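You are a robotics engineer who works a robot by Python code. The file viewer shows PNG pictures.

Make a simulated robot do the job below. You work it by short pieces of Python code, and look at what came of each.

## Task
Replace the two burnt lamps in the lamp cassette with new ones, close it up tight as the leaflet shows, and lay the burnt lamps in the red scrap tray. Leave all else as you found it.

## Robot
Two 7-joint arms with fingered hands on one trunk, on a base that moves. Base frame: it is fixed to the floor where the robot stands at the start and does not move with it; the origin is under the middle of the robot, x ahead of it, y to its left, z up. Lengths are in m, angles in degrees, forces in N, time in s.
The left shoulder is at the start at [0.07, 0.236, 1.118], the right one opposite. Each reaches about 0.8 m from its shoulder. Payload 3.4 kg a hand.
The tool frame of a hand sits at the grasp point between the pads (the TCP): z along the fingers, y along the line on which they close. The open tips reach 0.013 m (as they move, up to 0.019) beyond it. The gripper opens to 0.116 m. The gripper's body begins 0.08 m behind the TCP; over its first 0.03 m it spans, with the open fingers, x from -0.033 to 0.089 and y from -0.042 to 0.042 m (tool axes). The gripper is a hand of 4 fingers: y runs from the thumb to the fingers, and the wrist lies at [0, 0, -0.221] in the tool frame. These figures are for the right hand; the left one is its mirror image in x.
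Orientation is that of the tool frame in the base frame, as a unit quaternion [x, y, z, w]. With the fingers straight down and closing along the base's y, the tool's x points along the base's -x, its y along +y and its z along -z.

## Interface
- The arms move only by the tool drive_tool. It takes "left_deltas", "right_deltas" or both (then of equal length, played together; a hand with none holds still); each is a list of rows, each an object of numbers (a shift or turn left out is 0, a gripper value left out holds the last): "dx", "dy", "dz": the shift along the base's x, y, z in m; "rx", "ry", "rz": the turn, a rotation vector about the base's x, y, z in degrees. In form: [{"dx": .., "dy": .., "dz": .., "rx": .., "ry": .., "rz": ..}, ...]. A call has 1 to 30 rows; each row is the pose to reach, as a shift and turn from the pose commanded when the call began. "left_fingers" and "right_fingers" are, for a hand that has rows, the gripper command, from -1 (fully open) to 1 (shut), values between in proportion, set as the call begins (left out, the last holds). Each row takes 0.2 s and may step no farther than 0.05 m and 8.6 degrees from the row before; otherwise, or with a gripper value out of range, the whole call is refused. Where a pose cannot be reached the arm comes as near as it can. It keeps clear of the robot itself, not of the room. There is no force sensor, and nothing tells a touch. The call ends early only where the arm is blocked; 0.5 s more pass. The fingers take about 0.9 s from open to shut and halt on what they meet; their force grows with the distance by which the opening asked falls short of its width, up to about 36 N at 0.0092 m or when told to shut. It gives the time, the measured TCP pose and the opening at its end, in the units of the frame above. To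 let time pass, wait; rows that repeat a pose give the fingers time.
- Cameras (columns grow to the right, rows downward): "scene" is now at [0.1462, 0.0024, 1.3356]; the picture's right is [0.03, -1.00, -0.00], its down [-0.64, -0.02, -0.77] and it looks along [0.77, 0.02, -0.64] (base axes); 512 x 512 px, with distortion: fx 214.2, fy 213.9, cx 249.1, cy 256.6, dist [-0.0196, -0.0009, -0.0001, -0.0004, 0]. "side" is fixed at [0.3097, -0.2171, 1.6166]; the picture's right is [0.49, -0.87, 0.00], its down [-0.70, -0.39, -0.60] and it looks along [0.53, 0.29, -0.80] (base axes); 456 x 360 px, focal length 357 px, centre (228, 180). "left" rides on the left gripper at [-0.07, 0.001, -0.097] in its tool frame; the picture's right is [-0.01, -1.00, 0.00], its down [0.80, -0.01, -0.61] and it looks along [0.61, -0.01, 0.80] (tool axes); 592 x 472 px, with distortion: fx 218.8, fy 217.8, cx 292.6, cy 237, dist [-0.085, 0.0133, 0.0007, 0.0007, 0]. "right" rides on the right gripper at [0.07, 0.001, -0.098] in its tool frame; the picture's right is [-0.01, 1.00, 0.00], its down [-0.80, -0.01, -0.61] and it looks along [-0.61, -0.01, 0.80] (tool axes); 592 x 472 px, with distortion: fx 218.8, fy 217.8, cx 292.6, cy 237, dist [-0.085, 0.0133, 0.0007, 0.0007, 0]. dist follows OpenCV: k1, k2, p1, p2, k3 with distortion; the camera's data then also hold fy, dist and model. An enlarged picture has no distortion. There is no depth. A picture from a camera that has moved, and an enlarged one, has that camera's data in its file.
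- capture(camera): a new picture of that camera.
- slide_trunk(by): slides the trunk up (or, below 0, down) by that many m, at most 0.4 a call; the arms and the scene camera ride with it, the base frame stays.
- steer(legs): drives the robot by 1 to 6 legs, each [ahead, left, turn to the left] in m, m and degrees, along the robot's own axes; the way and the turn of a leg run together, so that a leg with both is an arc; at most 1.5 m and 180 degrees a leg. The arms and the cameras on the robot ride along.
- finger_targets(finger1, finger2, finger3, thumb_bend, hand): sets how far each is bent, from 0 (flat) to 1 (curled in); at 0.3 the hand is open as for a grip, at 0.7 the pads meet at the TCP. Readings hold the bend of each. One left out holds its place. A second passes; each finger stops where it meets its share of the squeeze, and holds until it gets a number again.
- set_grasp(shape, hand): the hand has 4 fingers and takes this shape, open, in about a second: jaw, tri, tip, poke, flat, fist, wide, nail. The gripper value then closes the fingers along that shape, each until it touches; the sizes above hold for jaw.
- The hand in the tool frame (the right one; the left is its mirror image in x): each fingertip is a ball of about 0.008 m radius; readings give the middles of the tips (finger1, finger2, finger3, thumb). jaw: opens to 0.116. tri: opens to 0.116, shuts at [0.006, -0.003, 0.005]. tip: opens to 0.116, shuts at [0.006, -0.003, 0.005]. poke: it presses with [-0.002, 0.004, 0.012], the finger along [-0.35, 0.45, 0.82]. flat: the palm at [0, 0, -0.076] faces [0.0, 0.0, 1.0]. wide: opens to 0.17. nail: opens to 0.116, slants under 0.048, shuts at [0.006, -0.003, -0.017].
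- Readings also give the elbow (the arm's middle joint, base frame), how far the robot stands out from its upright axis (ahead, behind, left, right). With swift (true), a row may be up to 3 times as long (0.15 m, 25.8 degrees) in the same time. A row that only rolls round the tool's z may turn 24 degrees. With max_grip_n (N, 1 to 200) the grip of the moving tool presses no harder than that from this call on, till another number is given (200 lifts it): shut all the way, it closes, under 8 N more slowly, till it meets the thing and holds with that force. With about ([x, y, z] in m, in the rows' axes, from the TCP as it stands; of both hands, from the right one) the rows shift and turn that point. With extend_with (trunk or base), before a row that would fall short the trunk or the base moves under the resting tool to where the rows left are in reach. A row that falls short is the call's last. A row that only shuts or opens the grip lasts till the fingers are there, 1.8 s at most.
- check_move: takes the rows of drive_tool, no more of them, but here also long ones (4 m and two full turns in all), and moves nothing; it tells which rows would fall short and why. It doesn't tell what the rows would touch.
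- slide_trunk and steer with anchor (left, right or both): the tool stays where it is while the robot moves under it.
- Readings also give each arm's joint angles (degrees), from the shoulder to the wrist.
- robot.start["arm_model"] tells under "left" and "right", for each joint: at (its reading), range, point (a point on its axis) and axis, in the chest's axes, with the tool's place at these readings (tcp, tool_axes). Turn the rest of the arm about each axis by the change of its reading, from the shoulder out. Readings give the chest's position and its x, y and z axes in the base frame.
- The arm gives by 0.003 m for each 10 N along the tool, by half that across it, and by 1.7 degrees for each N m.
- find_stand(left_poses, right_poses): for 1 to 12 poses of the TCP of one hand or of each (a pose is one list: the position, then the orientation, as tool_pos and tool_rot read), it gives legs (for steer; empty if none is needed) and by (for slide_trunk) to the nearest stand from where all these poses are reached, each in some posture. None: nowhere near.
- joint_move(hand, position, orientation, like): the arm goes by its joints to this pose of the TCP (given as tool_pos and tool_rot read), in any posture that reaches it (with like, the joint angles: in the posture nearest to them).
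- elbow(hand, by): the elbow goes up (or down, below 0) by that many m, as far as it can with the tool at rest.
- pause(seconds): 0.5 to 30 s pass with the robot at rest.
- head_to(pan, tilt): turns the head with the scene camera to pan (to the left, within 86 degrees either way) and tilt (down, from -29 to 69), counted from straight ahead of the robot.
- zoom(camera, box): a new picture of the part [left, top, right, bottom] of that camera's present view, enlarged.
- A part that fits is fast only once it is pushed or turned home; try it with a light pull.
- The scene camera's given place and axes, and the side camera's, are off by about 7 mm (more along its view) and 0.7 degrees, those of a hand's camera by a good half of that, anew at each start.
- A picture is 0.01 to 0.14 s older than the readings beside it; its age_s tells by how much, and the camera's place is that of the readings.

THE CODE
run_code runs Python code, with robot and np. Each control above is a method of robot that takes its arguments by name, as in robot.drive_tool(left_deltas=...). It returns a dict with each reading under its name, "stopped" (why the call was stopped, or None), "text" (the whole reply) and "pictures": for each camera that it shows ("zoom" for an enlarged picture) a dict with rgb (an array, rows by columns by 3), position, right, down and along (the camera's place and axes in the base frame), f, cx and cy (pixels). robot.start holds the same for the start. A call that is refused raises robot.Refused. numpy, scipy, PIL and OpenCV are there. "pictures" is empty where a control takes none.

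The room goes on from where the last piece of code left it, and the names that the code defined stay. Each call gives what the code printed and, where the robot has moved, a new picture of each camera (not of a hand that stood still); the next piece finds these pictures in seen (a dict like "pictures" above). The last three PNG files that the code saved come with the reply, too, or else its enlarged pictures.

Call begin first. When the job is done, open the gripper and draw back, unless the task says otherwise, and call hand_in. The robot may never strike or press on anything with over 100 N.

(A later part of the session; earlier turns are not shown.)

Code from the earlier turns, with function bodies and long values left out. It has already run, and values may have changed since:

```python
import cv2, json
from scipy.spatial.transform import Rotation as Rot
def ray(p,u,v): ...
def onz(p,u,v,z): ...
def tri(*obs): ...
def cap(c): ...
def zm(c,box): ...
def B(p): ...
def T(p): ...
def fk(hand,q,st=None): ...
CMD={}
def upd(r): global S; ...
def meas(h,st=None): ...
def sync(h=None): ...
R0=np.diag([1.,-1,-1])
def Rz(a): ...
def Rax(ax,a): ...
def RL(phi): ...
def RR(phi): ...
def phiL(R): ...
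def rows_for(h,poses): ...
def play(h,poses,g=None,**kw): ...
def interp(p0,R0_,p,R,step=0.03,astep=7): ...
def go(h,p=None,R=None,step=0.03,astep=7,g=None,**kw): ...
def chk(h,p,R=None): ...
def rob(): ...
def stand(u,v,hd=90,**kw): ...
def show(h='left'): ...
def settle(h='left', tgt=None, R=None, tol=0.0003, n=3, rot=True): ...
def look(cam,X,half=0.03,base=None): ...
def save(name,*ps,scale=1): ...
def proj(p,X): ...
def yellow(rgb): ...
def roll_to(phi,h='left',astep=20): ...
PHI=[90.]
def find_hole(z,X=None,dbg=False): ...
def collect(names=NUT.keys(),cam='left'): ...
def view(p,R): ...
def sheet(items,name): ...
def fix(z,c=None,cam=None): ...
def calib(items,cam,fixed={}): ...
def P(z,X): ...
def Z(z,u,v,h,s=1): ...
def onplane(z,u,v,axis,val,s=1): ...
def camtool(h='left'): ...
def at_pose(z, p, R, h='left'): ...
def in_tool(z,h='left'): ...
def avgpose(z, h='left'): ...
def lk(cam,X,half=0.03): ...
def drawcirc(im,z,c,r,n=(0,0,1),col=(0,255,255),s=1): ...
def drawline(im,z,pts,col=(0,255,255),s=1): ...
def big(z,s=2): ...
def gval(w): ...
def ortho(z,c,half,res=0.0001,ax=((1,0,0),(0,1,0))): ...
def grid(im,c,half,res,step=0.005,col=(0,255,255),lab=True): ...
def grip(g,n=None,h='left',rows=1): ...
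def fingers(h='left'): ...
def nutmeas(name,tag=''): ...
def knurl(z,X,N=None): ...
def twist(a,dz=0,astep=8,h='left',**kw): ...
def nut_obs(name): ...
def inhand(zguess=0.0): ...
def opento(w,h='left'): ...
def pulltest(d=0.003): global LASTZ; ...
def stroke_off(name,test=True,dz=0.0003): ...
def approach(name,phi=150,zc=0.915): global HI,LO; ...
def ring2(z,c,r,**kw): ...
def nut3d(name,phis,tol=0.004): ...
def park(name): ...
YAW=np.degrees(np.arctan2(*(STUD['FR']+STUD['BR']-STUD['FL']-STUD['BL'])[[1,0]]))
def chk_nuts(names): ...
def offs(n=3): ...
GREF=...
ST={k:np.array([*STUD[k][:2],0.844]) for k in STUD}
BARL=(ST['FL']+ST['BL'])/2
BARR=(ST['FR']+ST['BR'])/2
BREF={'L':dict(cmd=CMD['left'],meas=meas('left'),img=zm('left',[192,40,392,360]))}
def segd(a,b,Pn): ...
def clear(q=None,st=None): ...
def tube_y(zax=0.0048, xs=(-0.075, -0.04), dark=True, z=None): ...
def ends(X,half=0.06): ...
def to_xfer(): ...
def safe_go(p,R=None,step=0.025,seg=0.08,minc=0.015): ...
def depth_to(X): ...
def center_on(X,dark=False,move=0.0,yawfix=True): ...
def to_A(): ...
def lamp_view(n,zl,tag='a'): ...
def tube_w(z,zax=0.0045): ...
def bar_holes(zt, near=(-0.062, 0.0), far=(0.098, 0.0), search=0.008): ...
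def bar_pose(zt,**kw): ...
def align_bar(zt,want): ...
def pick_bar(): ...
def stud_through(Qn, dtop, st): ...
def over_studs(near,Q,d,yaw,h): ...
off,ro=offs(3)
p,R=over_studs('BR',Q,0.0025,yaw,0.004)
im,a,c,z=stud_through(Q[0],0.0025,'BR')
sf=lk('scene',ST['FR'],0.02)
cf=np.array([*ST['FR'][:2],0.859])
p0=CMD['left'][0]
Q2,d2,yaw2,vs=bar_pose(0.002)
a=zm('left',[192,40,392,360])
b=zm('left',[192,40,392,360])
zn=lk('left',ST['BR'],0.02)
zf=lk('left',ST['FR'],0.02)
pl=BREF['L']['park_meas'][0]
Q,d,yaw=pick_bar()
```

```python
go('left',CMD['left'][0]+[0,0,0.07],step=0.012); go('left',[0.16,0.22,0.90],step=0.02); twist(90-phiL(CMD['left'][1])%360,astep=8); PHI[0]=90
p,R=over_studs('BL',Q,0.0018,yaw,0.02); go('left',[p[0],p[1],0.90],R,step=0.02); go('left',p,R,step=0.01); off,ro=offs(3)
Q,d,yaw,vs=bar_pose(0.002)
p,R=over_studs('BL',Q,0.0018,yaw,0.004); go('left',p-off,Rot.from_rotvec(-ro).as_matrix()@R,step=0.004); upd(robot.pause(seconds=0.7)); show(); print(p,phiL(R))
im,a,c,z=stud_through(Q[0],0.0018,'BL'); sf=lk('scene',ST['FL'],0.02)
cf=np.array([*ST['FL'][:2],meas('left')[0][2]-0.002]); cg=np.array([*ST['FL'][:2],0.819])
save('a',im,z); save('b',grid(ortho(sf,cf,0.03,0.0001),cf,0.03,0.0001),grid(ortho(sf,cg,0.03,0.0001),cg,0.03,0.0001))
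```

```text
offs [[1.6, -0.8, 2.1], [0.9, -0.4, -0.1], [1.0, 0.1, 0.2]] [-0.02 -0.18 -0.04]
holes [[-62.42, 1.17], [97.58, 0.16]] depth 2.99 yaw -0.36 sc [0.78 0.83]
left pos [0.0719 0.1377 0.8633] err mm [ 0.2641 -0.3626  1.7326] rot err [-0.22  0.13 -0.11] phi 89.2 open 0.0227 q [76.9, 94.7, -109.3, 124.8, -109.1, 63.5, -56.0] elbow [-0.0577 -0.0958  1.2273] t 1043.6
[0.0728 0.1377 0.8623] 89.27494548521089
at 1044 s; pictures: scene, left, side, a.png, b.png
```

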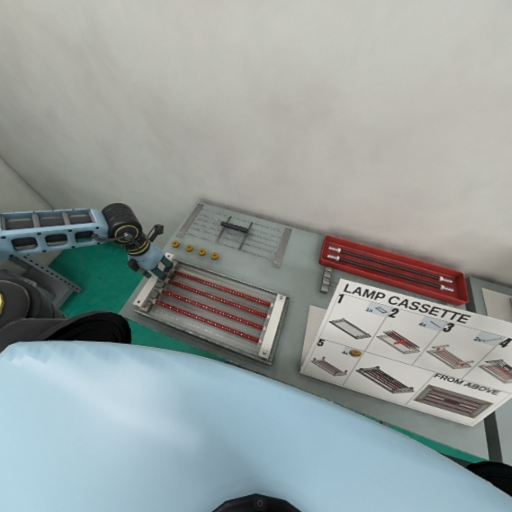

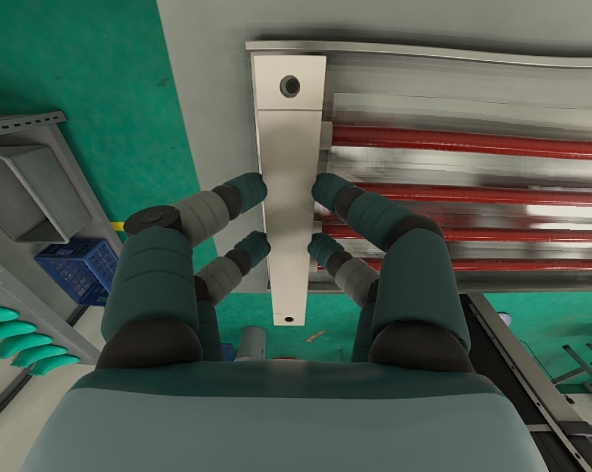

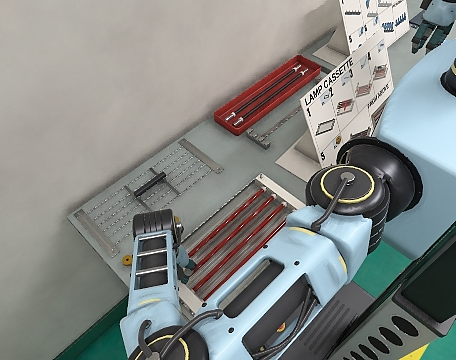

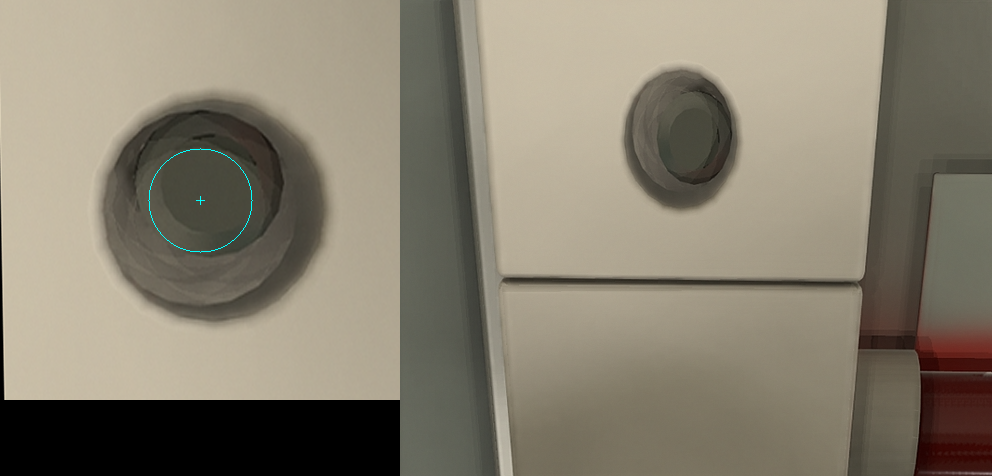

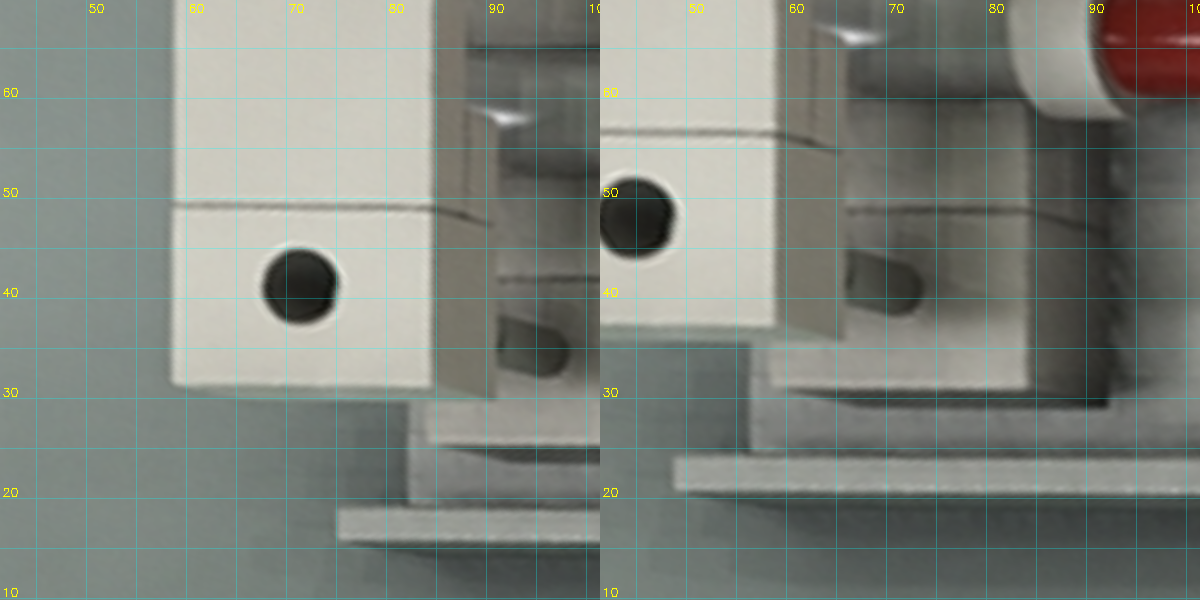

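```python
go('left',CMD['left'][0]+[0.0003,-0.0004,-0.002],Rz(-0.35)@CMD['left'][1]); p0=CMD['left'][0]
go('left',p0+[0,0,-0.008],step=0.0015); upd(robot.pause(seconds=0.5)); show(); Q2,d2,yaw2,vs=bar_pose(0.002); a=zm('left',[192,40,392,360])
if abs(d2-d)<0.0015:
    go('left',p0+[0,0,-0.0285],step=0.002); upd(robot.pause(seconds=0.5)); show()
b=zm('left',[192,40,392,360]); save('a',a,b); save('b',lk('scene',BARL,0.1),scale=2)
```

```text
left pos [0.0721 0.1372 0.8522] err mm [ 0.096  -0.4449  0.6326] rot err [-0.22  0.13 -0.17] phi 88.8 open 0.0227 q [75.7, 93.5, -110.1, 123.7, -110.2, 61.7, -55.7] elbow [-0.0606 -0.0903  1.2265] t 1046.3
holes [[-62.41, 1.47], [97.58, -0.35]] depth 3.05 yaw -0.65 sc [0.84 0.82]
left pos [0.0729 0.1371 0.8325] err mm [ 0.9468 -0.5232  1.4326] rot err [-0.29  0.04 -0.17] phi 88.8 open 0.0228 q [73.6, 90.9, -111.4, 121.1, -111.6, 58.5, -54.6] elbow [-0.0559 -0.0809  1.2233] t 1049.4
at 1049 s; pictures: scene, left, side, a.png, b.png
```

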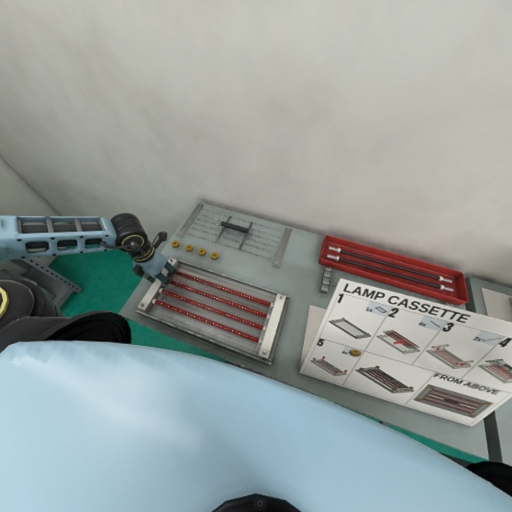

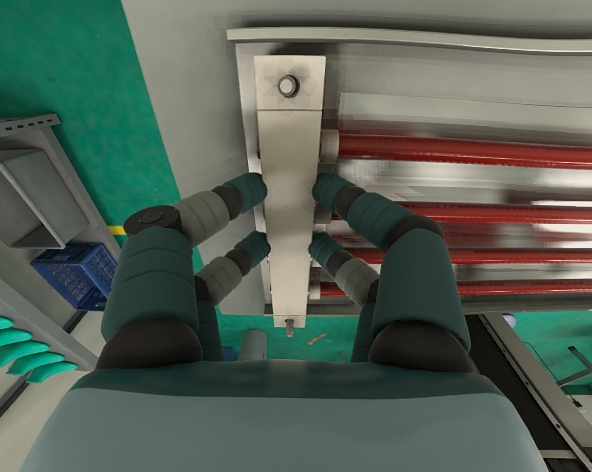

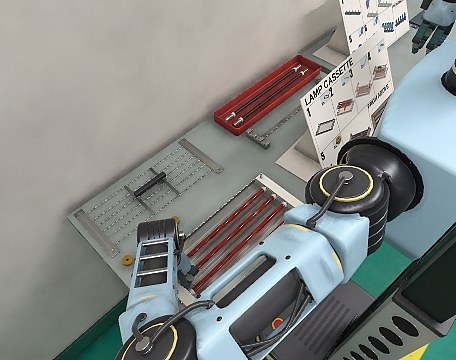

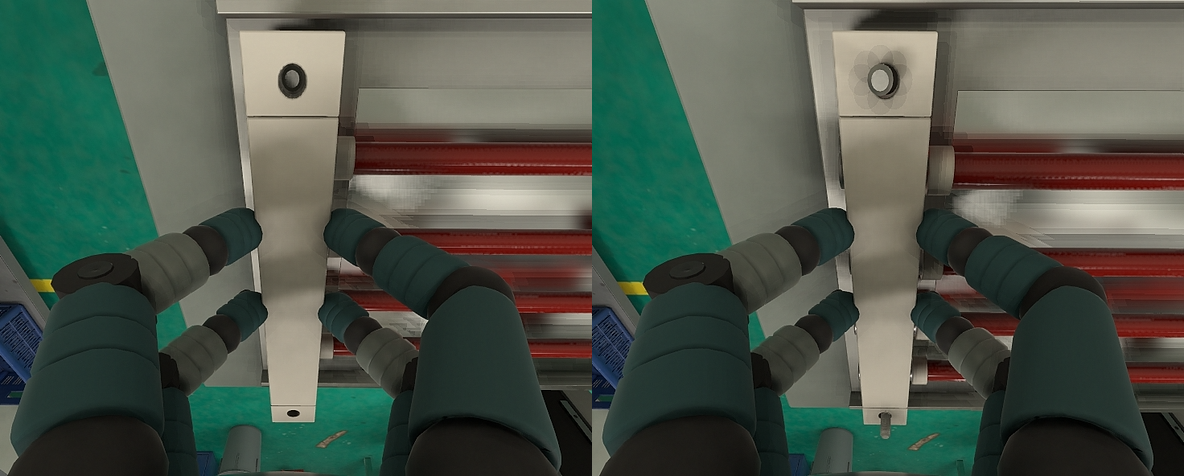

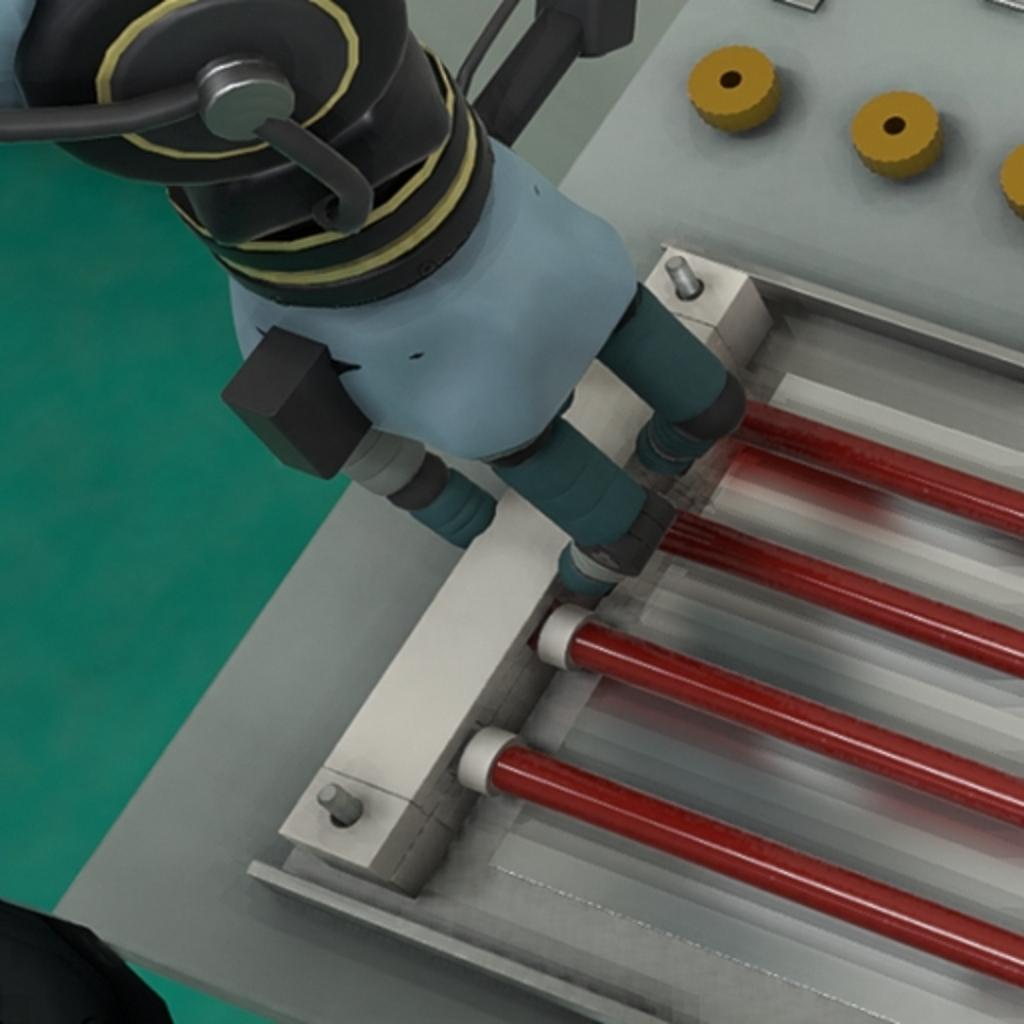

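```python
opento(0.040); upd(robot.pause(seconds=0.5))
go('left',CMD['left'][0]+[0,0,0.02],step=0.005); go('left',CMD['left'][0]+[0,0,0.05],step=0.012)
twist(180-PHI[0],astep=15); opento(0.10)
go('left',[-0.03,0.14,0.90],RL(180)); go('left',[-0.04,0.125,0.86],Rax([0,1,0],-15)@RL(180)); upd(robot.pause(seconds=0.6)); show()
za=lk('left',[0.06,0.12,0.83],0.085); save('a',za,scale=2)
go('left',[-0.03,0.14,0.92],RL(180)); go('left',[0.2,0.2,0.92]); go('left',[0.33,0.12,0.89]); upd(robot.pause(seconds=0.6)); show()
zb=lk('left',[0.43,0.12,0.825],0.08); save('b',zb,scale=2)
```

```text
left pos [-0.04    0.1262  0.8588] err mm [-0.0226  1.2124 -1.2   ] rot err [-0.32 -0.11  0.19] phi -179.7 open 0.0984 q [73.7, 101.8, -106.1, 98.6, -74.1, 60.0, -11.8] elbow [-0.054  -0.1297  1.2341] t 1060.7
left pos [0.3333 0.1221 0.8923] err mm [3.3005 2.0757 2.3   ] rot err [ 0.02 -0.11  0.13] phi -179.9 open 0.0984 q [71.6, 48.4, -100.1, 134.7, -115.7, 82.1, 89.6] elbow [0.0341 0.092  1.1641] t 1067.9
at 1068 s; pictures: scene, left, side, a.png, b.png
```

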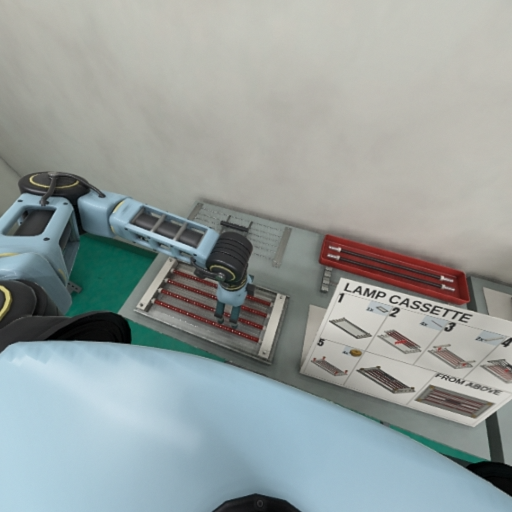

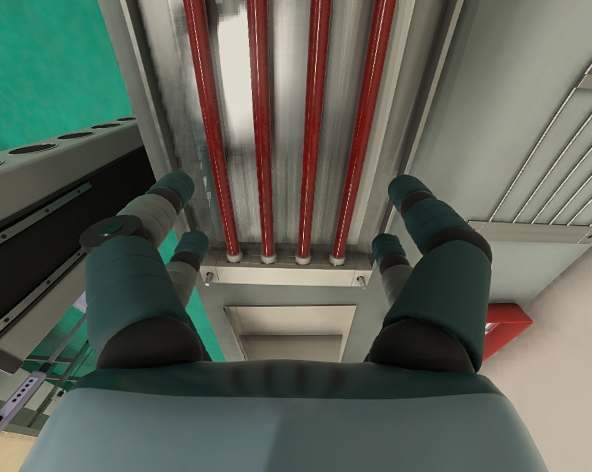

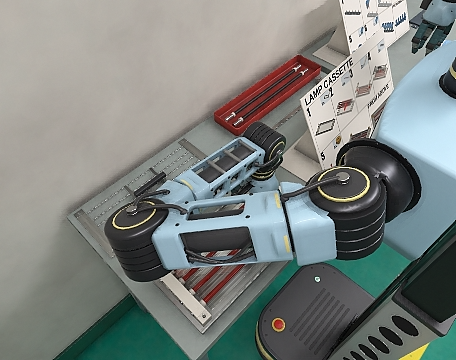

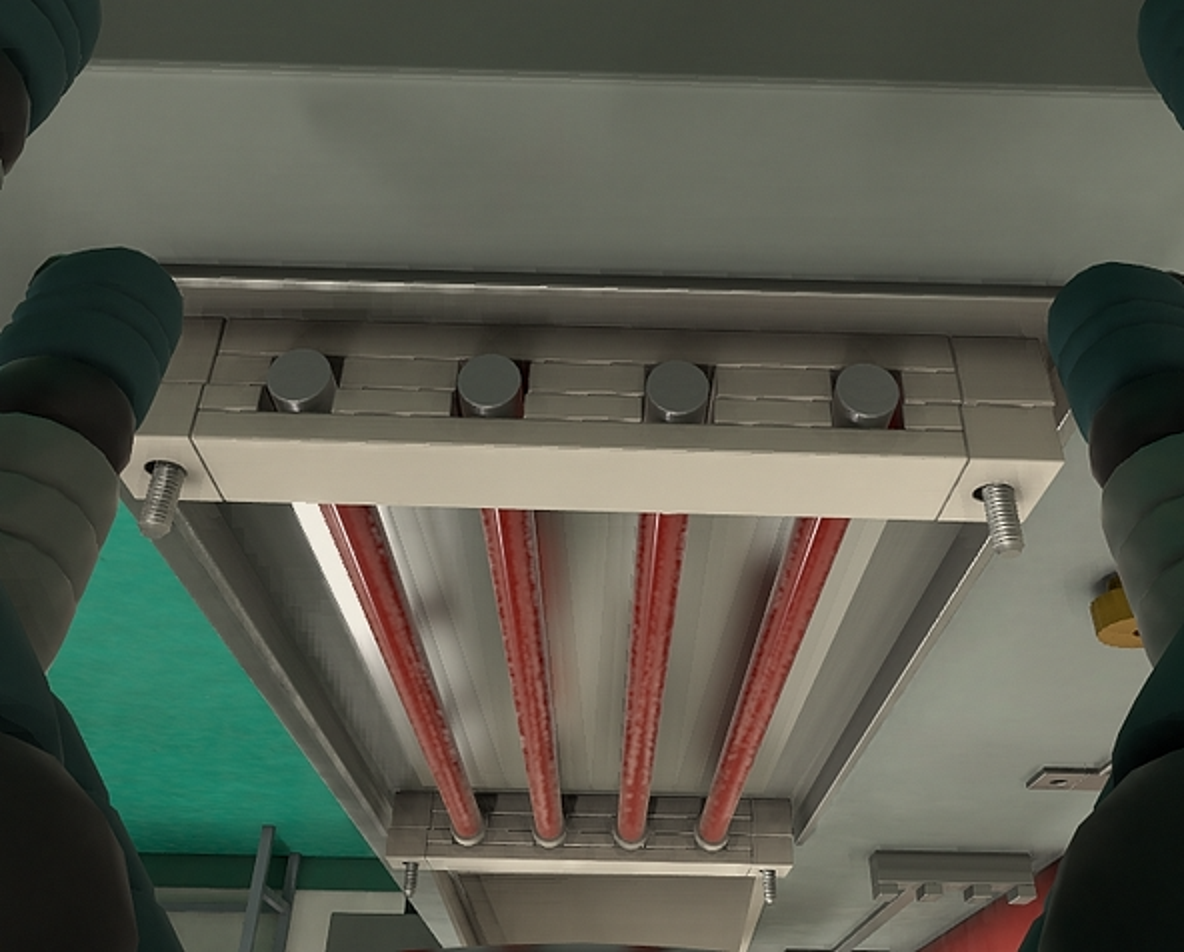

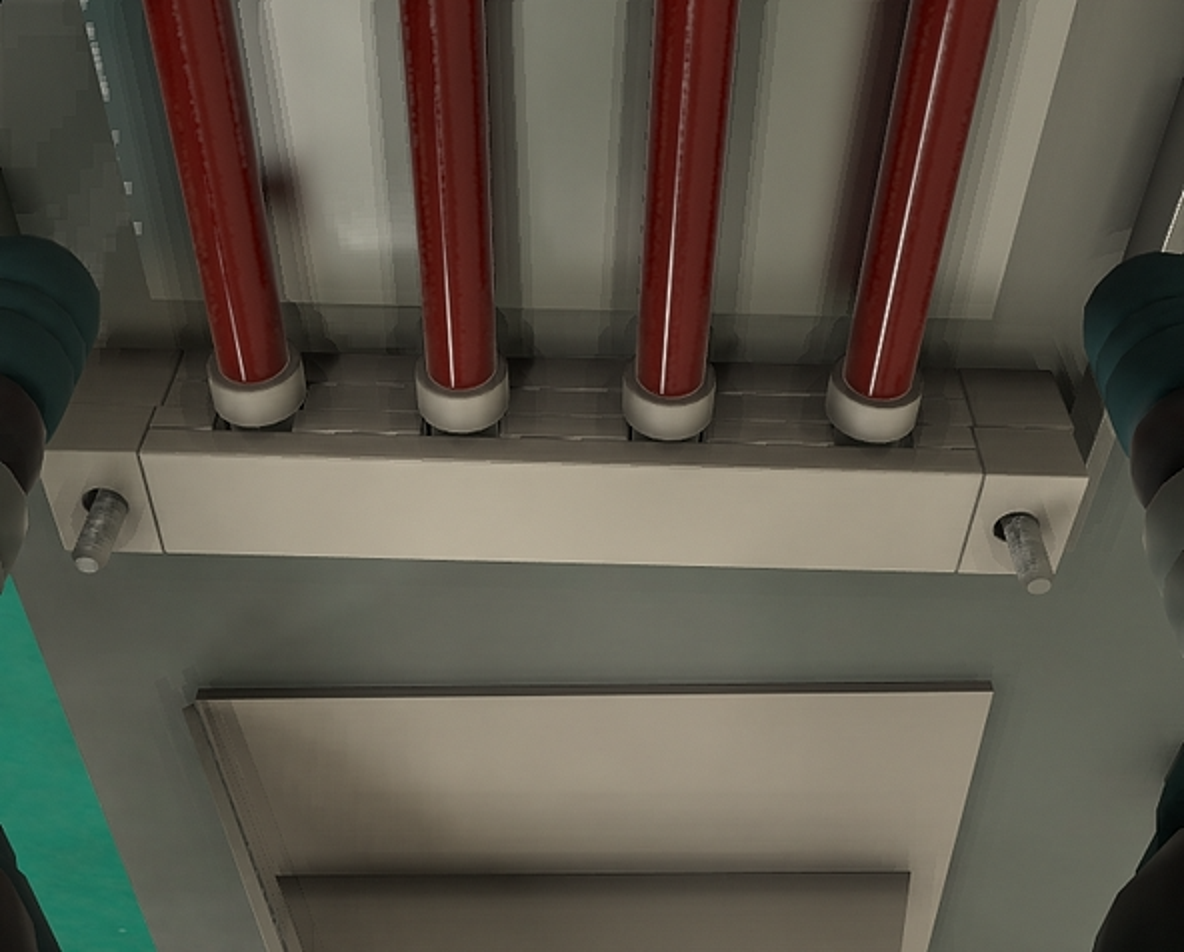

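```python
opento(0.045); pg,Rg_=GREF['park_meas']; print(pg,phiL(Rg_))
go('left',[0.25,0.28,0.92]); go('left',[pg[0],pg[1],0.90],RL(179.3)); PHI[0]=179.3; go('left',[pg[0],pg[1],0.86],step=0.012); off,ro=offs(2)
go('left',np.array([0.2147,0.4020,0.837])-off,Rot.from_rotvec(-ro).as_matrix()@RL(179.2),step=0.006); upd(robot.pause(seconds=0.7)); show()
b=zm('left',[190,90,390,350])
def overlay(a,b): 
    A=cv2.cvtColor(a['rgb'],cv2.COLOR_RGB2GRAY); Bq=cv2.cvtColor(b['rgb'],cv2.COLOR_RGB2GRAY); return np.dstack([A,Bq,Bq])
save('a',overlay(GREF['park_z'],b),scale=2)
```

```text
[0.2154 0.4025 0.8377] 179.08899308164143
offs [[2.5, -0.8, 0.2], [1.3, 1.6, -1.2]] [-0.21  0.03 -0.11]
left pos [0.2151 0.4009 0.8393] err mm [ 2.3461 -0.7117  1.8123] rot err [-0.45  0.11 -0.11] phi 179.2 open 0.0451 q [72.2, 32.3, -92.4, 60.2, -97.4, 72.3, 28.7] elbow [0.0977 0.1338 1.1571] t 1078.9
at 1079 s; pictures: scene, left, side, a.png
```

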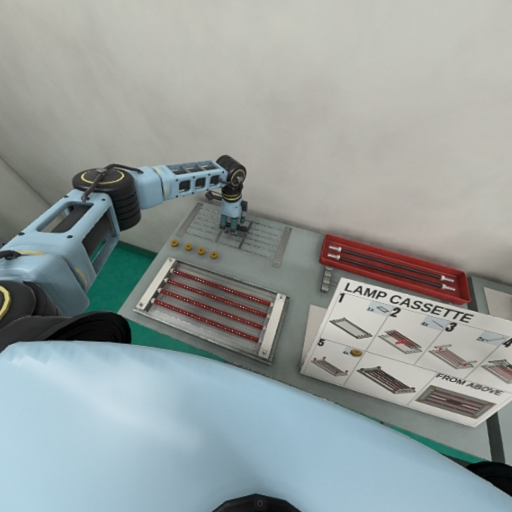

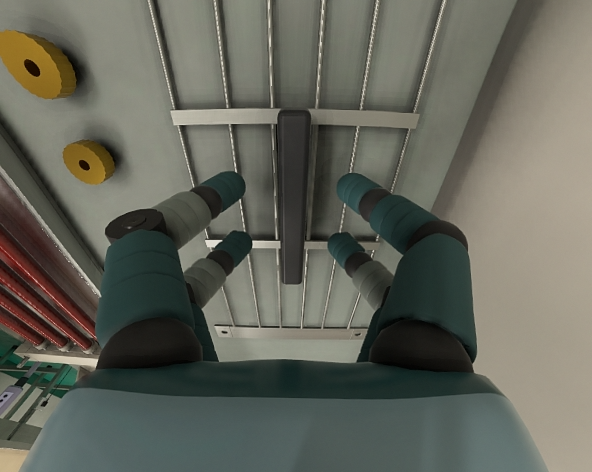

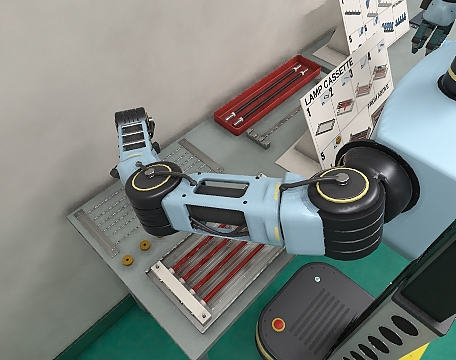

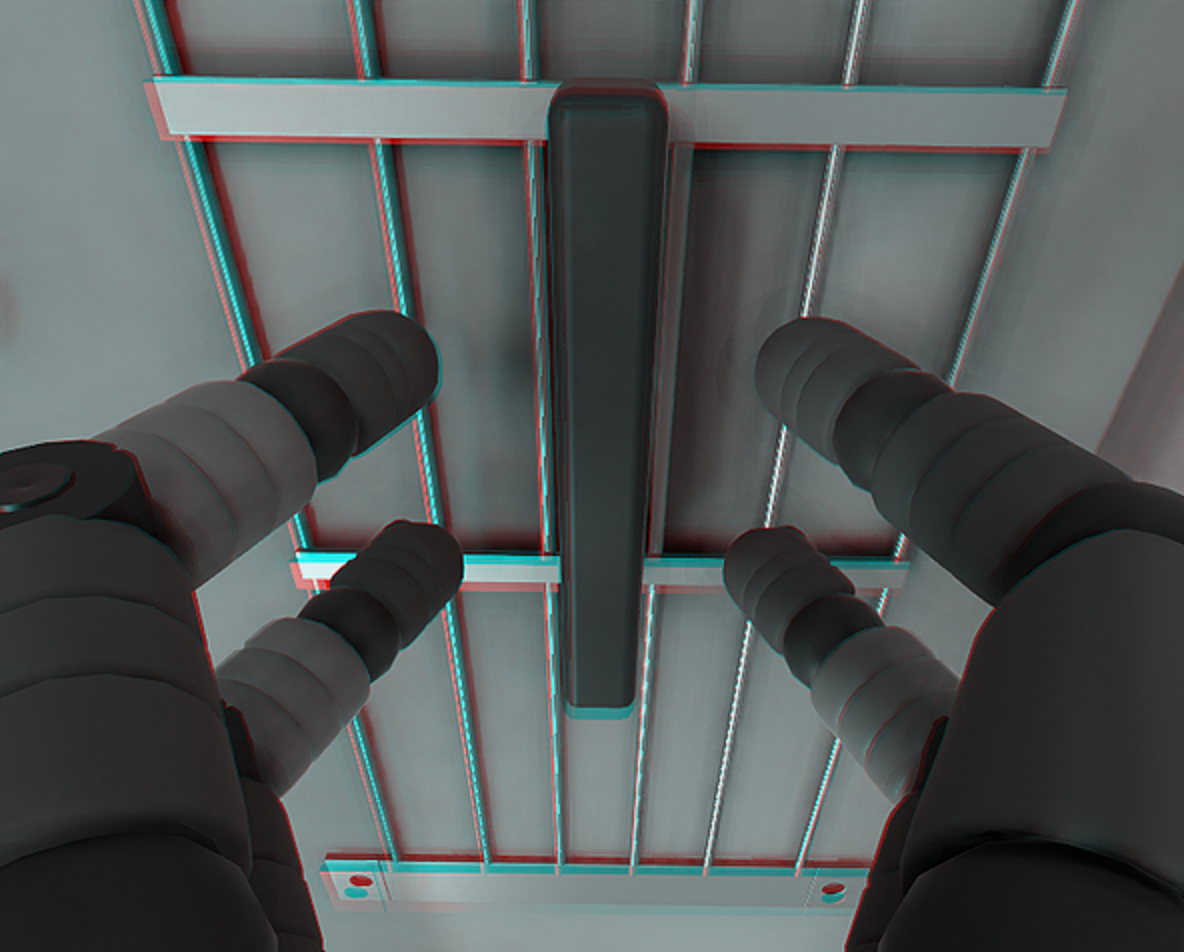

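```python
print(GREF['cmd'],GREF['hcmd'],GREF['park_cmd'],GREF['park_meas'])
go('left',CMD['left'][0]+np.array([0,0.001,-0.002]))
show()
z=zm('left',[190,90,390,350])
save('a.png',GREF['park_z'],z,overlay(GREF['park_z'],z))
```

```text
(array([0.258 , 0.1181, 0.8701]), array([[ 1.    , -0.0087, -0.0014],
       [-0.0087, -1.    ,  0.0019],
       [-0.0014, -0.0019, -1.    ]])) (array([0.258 , 0.1181, 0.8836]), array([[ 1.    , -0.0087, -0.0014],
       [-0.0087, -1.    ,  0.0019],
       [-0.0014, -0.0019, -1.    ]])) (array([0.215 , 0.4   , 0.8379]), array([[ 1.    , -0.0087, -0.0014],
       [-0.0087, -1.    ,  0.0019],
       [-0.0014, -0.0019, -1.    ]])) (array([0.2154, 0.4025, 0.8377]), array([[ 0.9999, -0.0159, -0.0065],
       [-0.0159, -0.9999,  0.0032],
       [-0.0065, -0.0031, -1.    ]]))
left pos [0.215  0.4027 0.8363] err mm [2.1605 0.1037 0.8123] rot err [-0.22  0.14 -0.11] phi 179.2 open 0.0451 q [72.0, 31.9, -92.4, 59.3, -97.5, 71.9, 28.4] elbow [0.0985 0.134  1.154 ] t 1079.7
at 1080 s; pictures: scene, side, a.png.png
```

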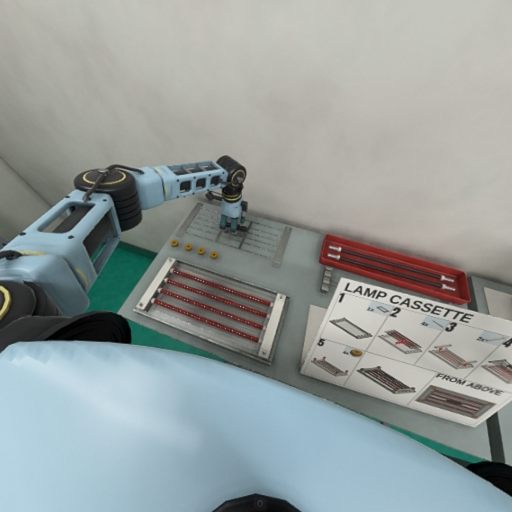

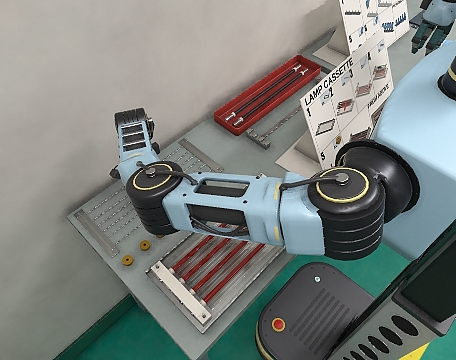

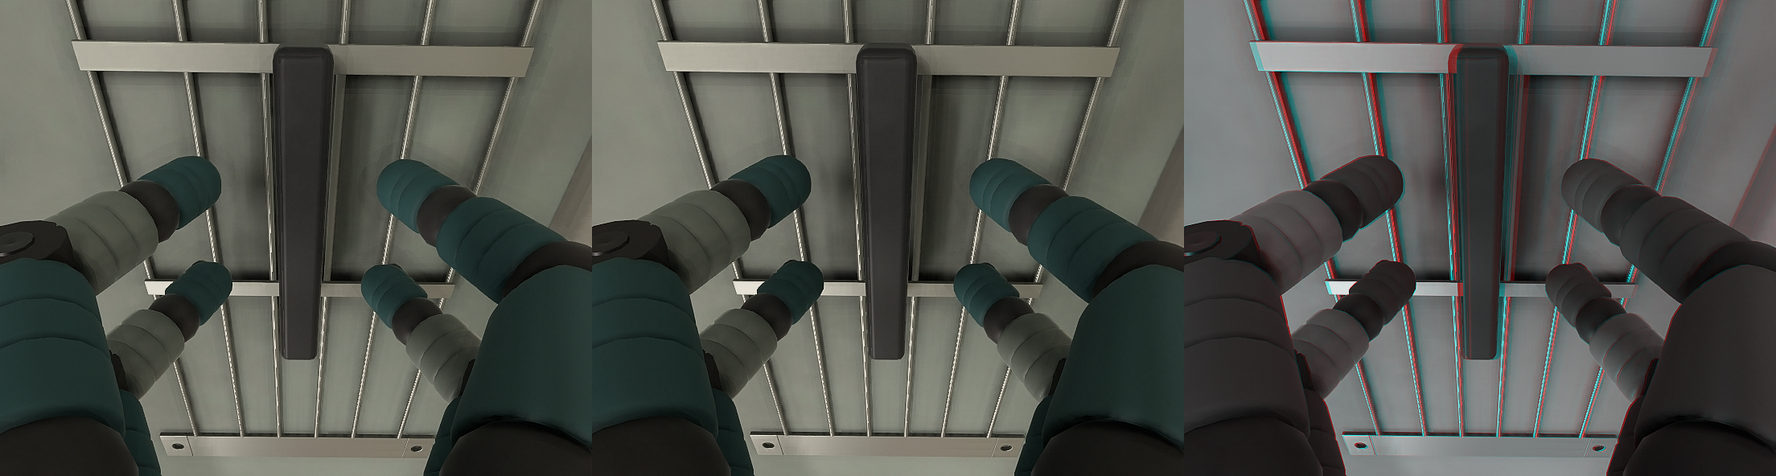

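```python
go('left',CMD['left'][0]+np.array([0,-0.0009,0.0005])); play('left',[CMD['left']]*2)
z0=zm('left',[190,90,390,350])
grip(1,25,rows=3); show(); fingers()
z1=zm('left',[190,90,390,350])
go('left',CMD['left'][0]+[0,0,0.012],step=0.003); upd(robot.pause(seconds=0.5)); show()
z2=zm('left',[190,90,390,350])
save('a',overlay(GREF['park_z'],z0),z2,overlay(GREF['airz'],z2))
```

```text
left pos [0.2153 0.4021 0.8361] err mm [2.5381 0.3813 0.1123] rot err [-0.24  0.26 -0.11] phi 179.2 open 0.0097 q [72.0, 32.2, -92.5, 60.0, -97.7, 71.9, 28.8] elbow [0.0978 0.1335 1.1517] t 1083.9
open 0.0097 bend [0.67, 0.68, 0.68, 0.66] tips [[-18.4, 11.6, 4.3], [18.9, 12.8, 4.5], [19.6, -11.8, 3.9], [-18.7, -12.2, 3.9]]
left pos [0.2131 0.4011 0.8488] err mm [ 0.3287 -0.6378  0.8123] rot err [-0.12  0.27 -0.11] phi 179.2 open 0.0097 q [73.8, 33.1, -93.8, 61.7, -96.5, 72.3, 29.5] elbow [0.0935 0.1334 1.1636] t 1085.7
at 1086 s; pictures: scene, left, side, a.png
```

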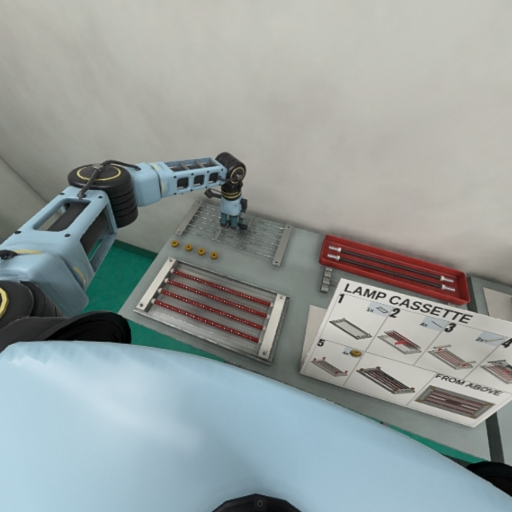

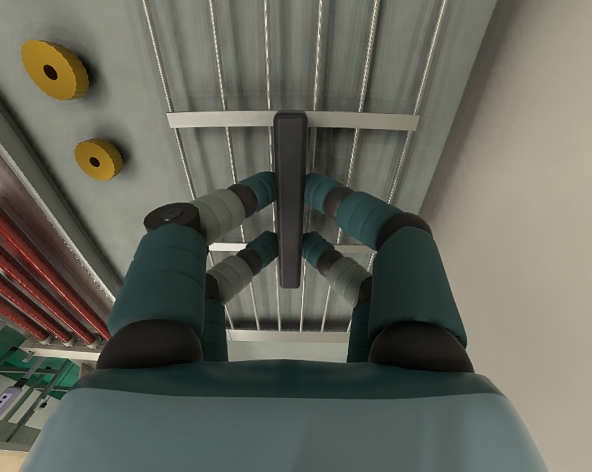

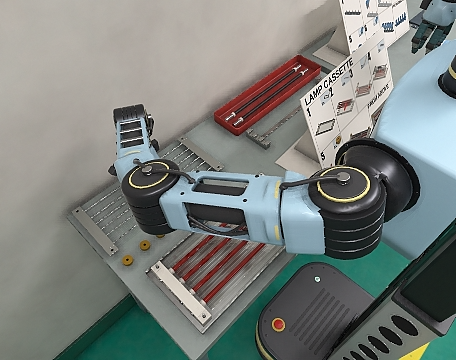

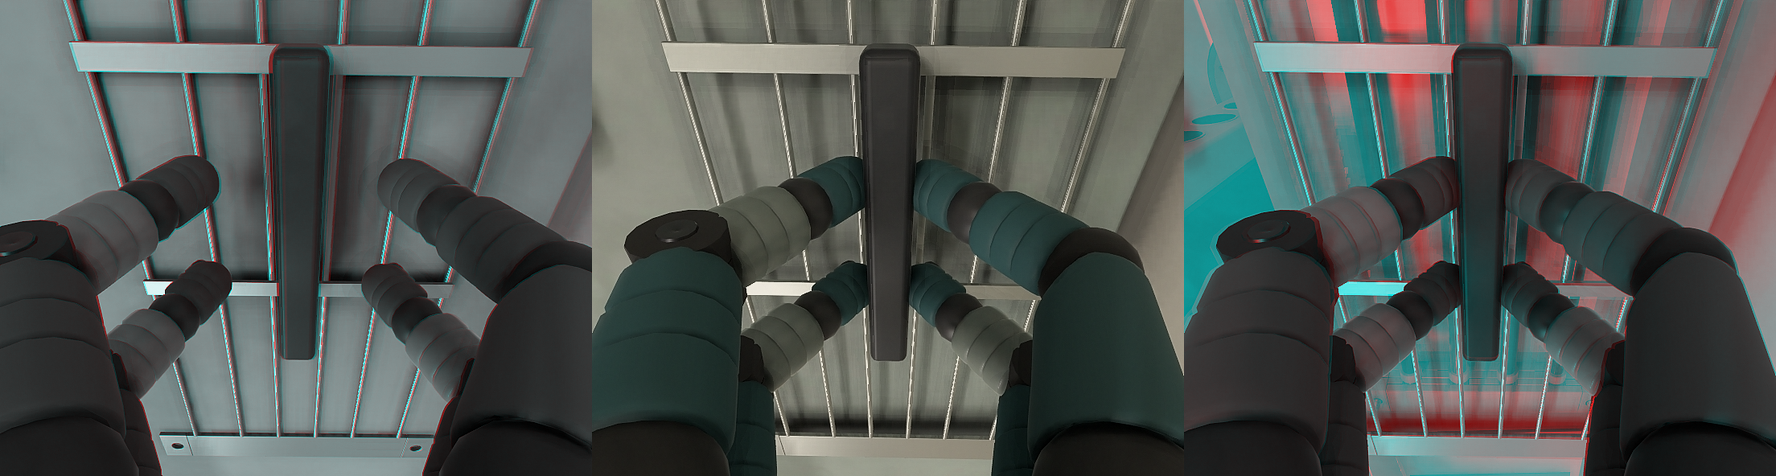

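```python
Rg=GREF['cmd'][1]
go('left',[0.2128,0.4017,0.91],Rg,step=0.012)
go('left',[0.245,0.22,0.91],step=0.015); go('left',[0.258,0.1181,0.90],step=0.012)
go('left',[0.258,0.1181,0.89],step=0.004); upd(robot.pause(seconds=0.8)); show()
print(type(GREF['hover']), len(GREF['hover']))
zs=[lk('scene',ST[k],0.03) for k in ['FL','BL','FR','BR']]
save('a',*zs)
H=GREF['hover']
save('b',*(H.values() if isinstance(H,dict) else H))
```

```text
left pos [0.2591 0.1188 0.8898] err mm [ 1.1391  0.69   -0.2   ] rot err [0.1  0.06 0.06] phi 179.6 open 0.0096 q [72.1, 67.1, -101.2, 140.4, -116.5, 78.4, 76.7] elbow [-0.0221  0.0264  1.1866] t 1095.3
<class 'dict'> 3
at 1095 s; pictures: scene, left, side, b.png
```

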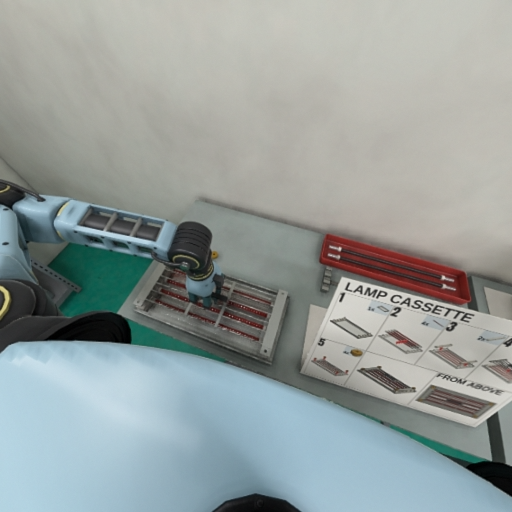

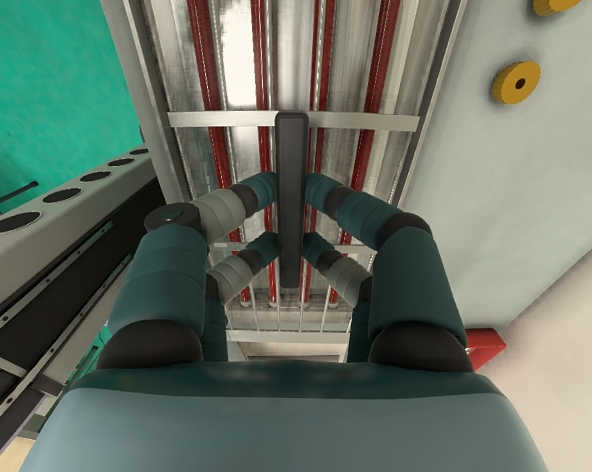

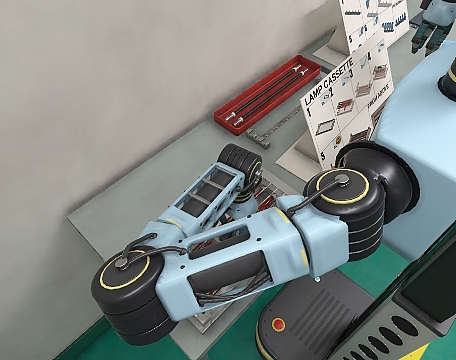

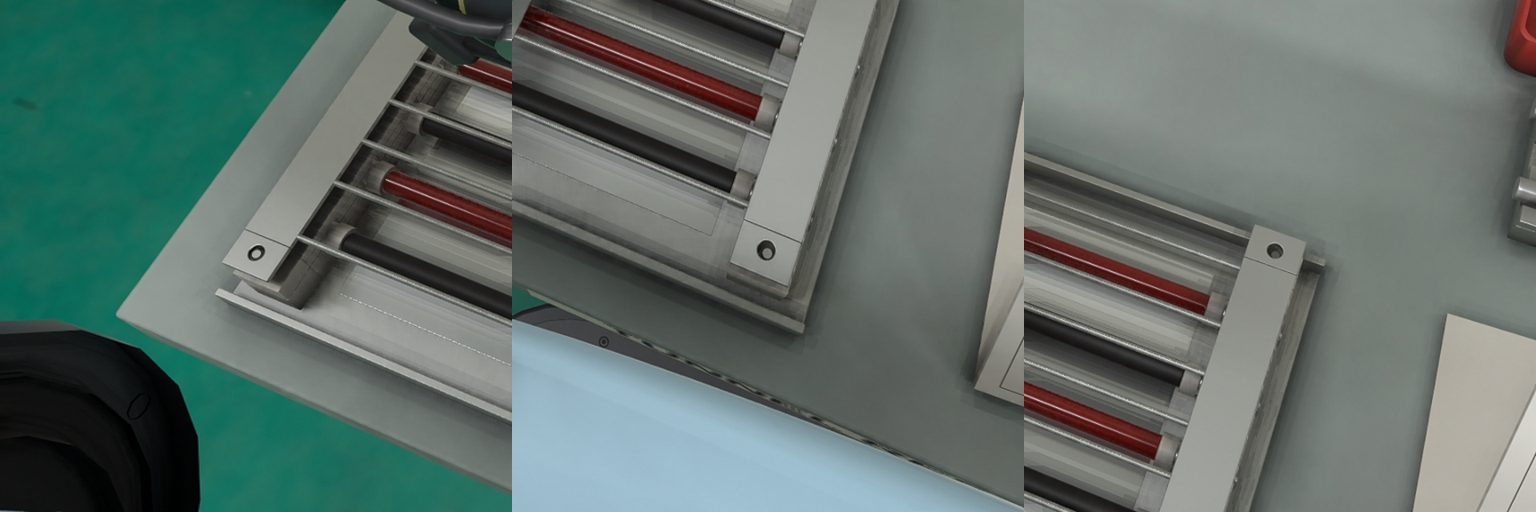

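```python
go('left',[0.2575,0.1178,0.8850],step=0.002); upd(robot.pause(seconds=0.8)); show()
def hv():
    return {k:lk('scene',ST[k],0.03) for k in ['FL','BL','FR','BR']}
zs=hv()
def crop(z,c=100): 
    r=z['rgb']; h=r.shape[0]//2; return cv2.resize(r[h-c:h+c,h-c:h+c],None,fx=2,fy=2,interpolation=cv2.INTER_CUBIC)
top=np.hstack([crop(zs[k]) for k in ['FL','FR','BR','BL']])
bot=np.hstack([crop(H[k]) for k in ['FL','FR','BR']]+[np.zeros((400,400,3),np.uint8)])
save('g1',np.vstack([top,bot]))
```

```text
left pos [0.2563 0.1179 0.8863] err mm [-1.2282  0.102   1.3   ] rot err [0.1  0.06 0.06] phi 179.6 open 0.0096 q [71.5, 67.1, -101.6, 140.1, -117.3, 77.9, 76.6] elbow [-0.0233  0.0235  1.1838] t 1097.0
at 1097 s; pictures: scene, left, side, g1.png
```

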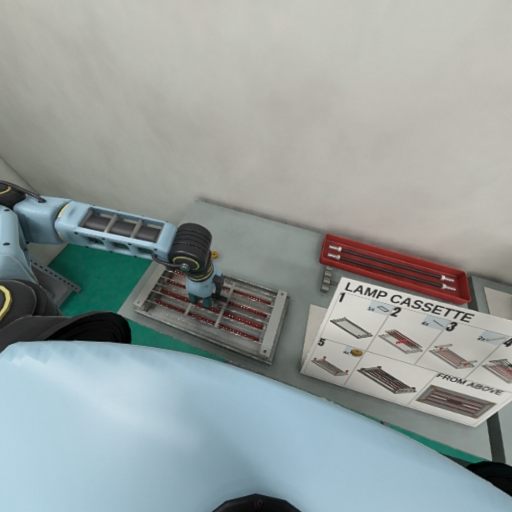

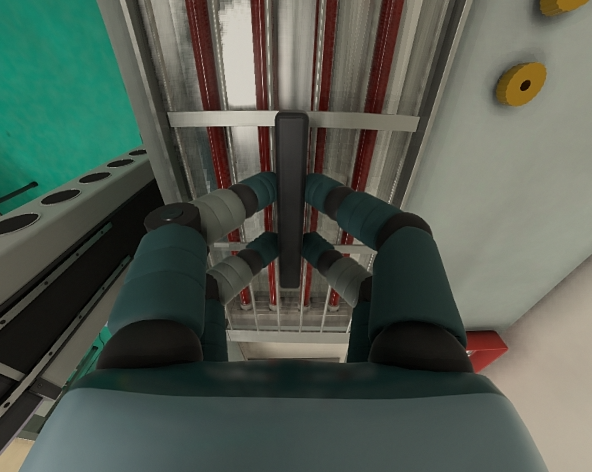

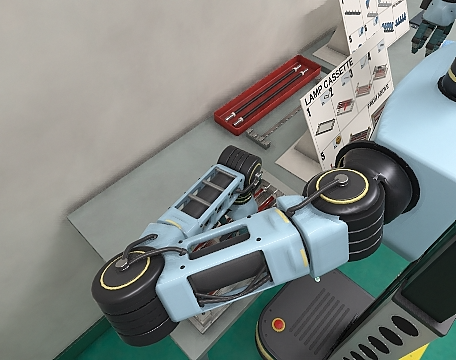

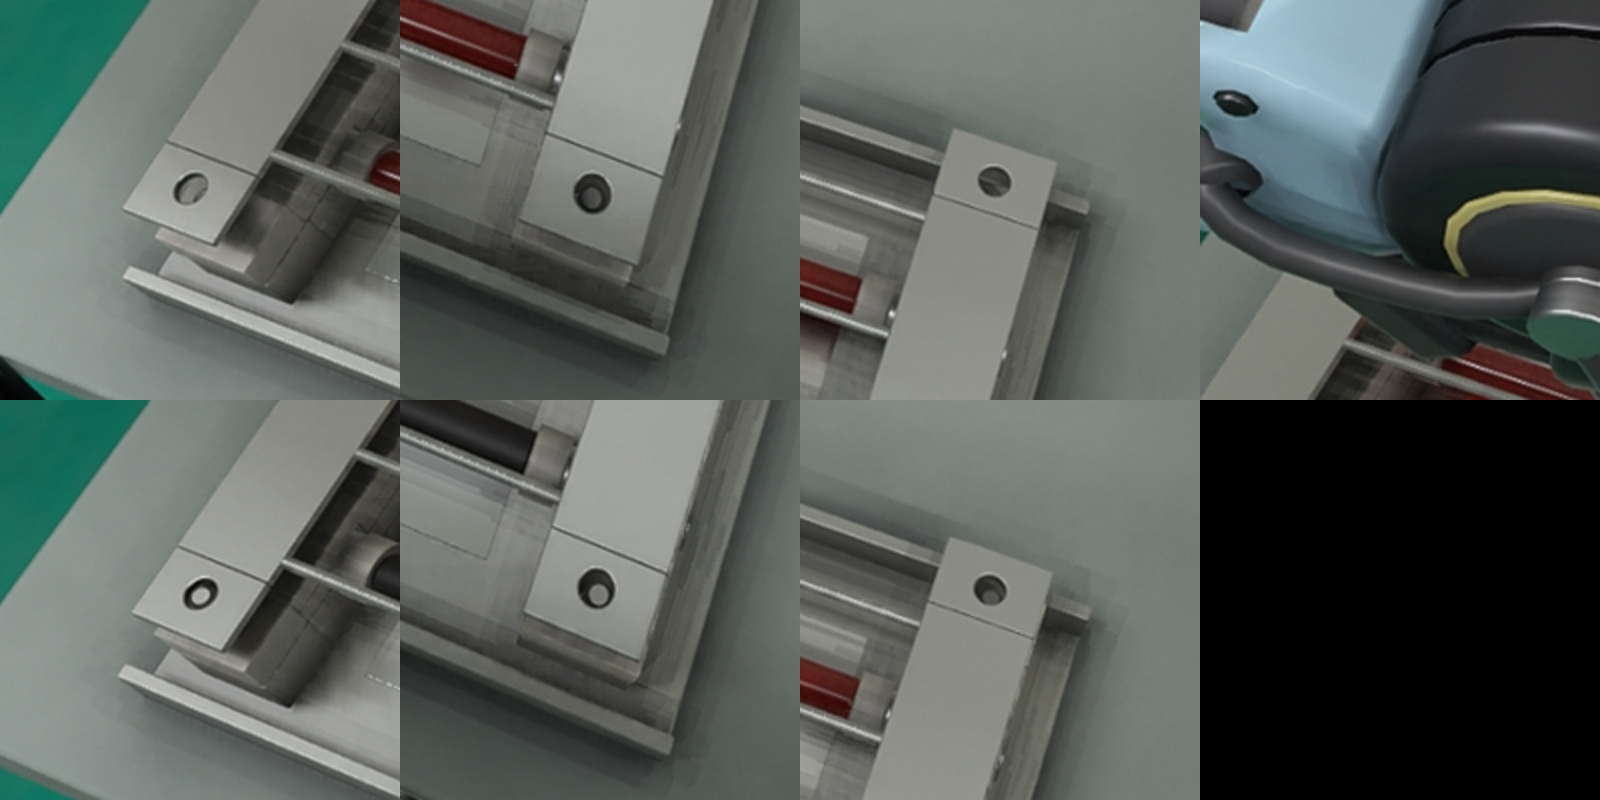

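```python
rows=[]
for zz in [0.8830,0.8812]:
    play('left',[(np.array([0.2577,0.1180,zz]),Rg)]*3); upd(robot.pause(seconds=0.5)); show()
    zs=hv(); rows.append(np.hstack([crop(zs[k]) for k in ['FL','FR','BR']]))
rows.append(np.hstack([crop(H[k]) for k in ['FL','FR','BR']]))
save('g2',np.vstack(rows))
save('g3',overlay(GREF['airz'],zm('left',[190,90,390,350])))
```

```text
left pos [0.2571 0.1166 0.8838] err mm [-0.5501 -1.4129  0.8   ] rot err [0.1  0.06 0.06] phi 179.6 open 0.0096 q [71.2, 67.1, -101.8, 139.9, -117.7, 77.6, 76.6] elbow [-0.0217  0.0253  1.1834] t 1098.2
left pos [0.2582 0.1174 0.8823] err mm [ 0.4754 -0.614   1.1   ] rot err [0.1  0.06 0.06] phi 179.6 open 0.0096 q [71.0, 66.8, -101.9, 139.7, -118.0, 77.5, 76.7] elbow [-0.0222  0.0252  1.1817] t 1099.4
at 1099 s; pictures: scene, left, side, g2.png, g3.png
```

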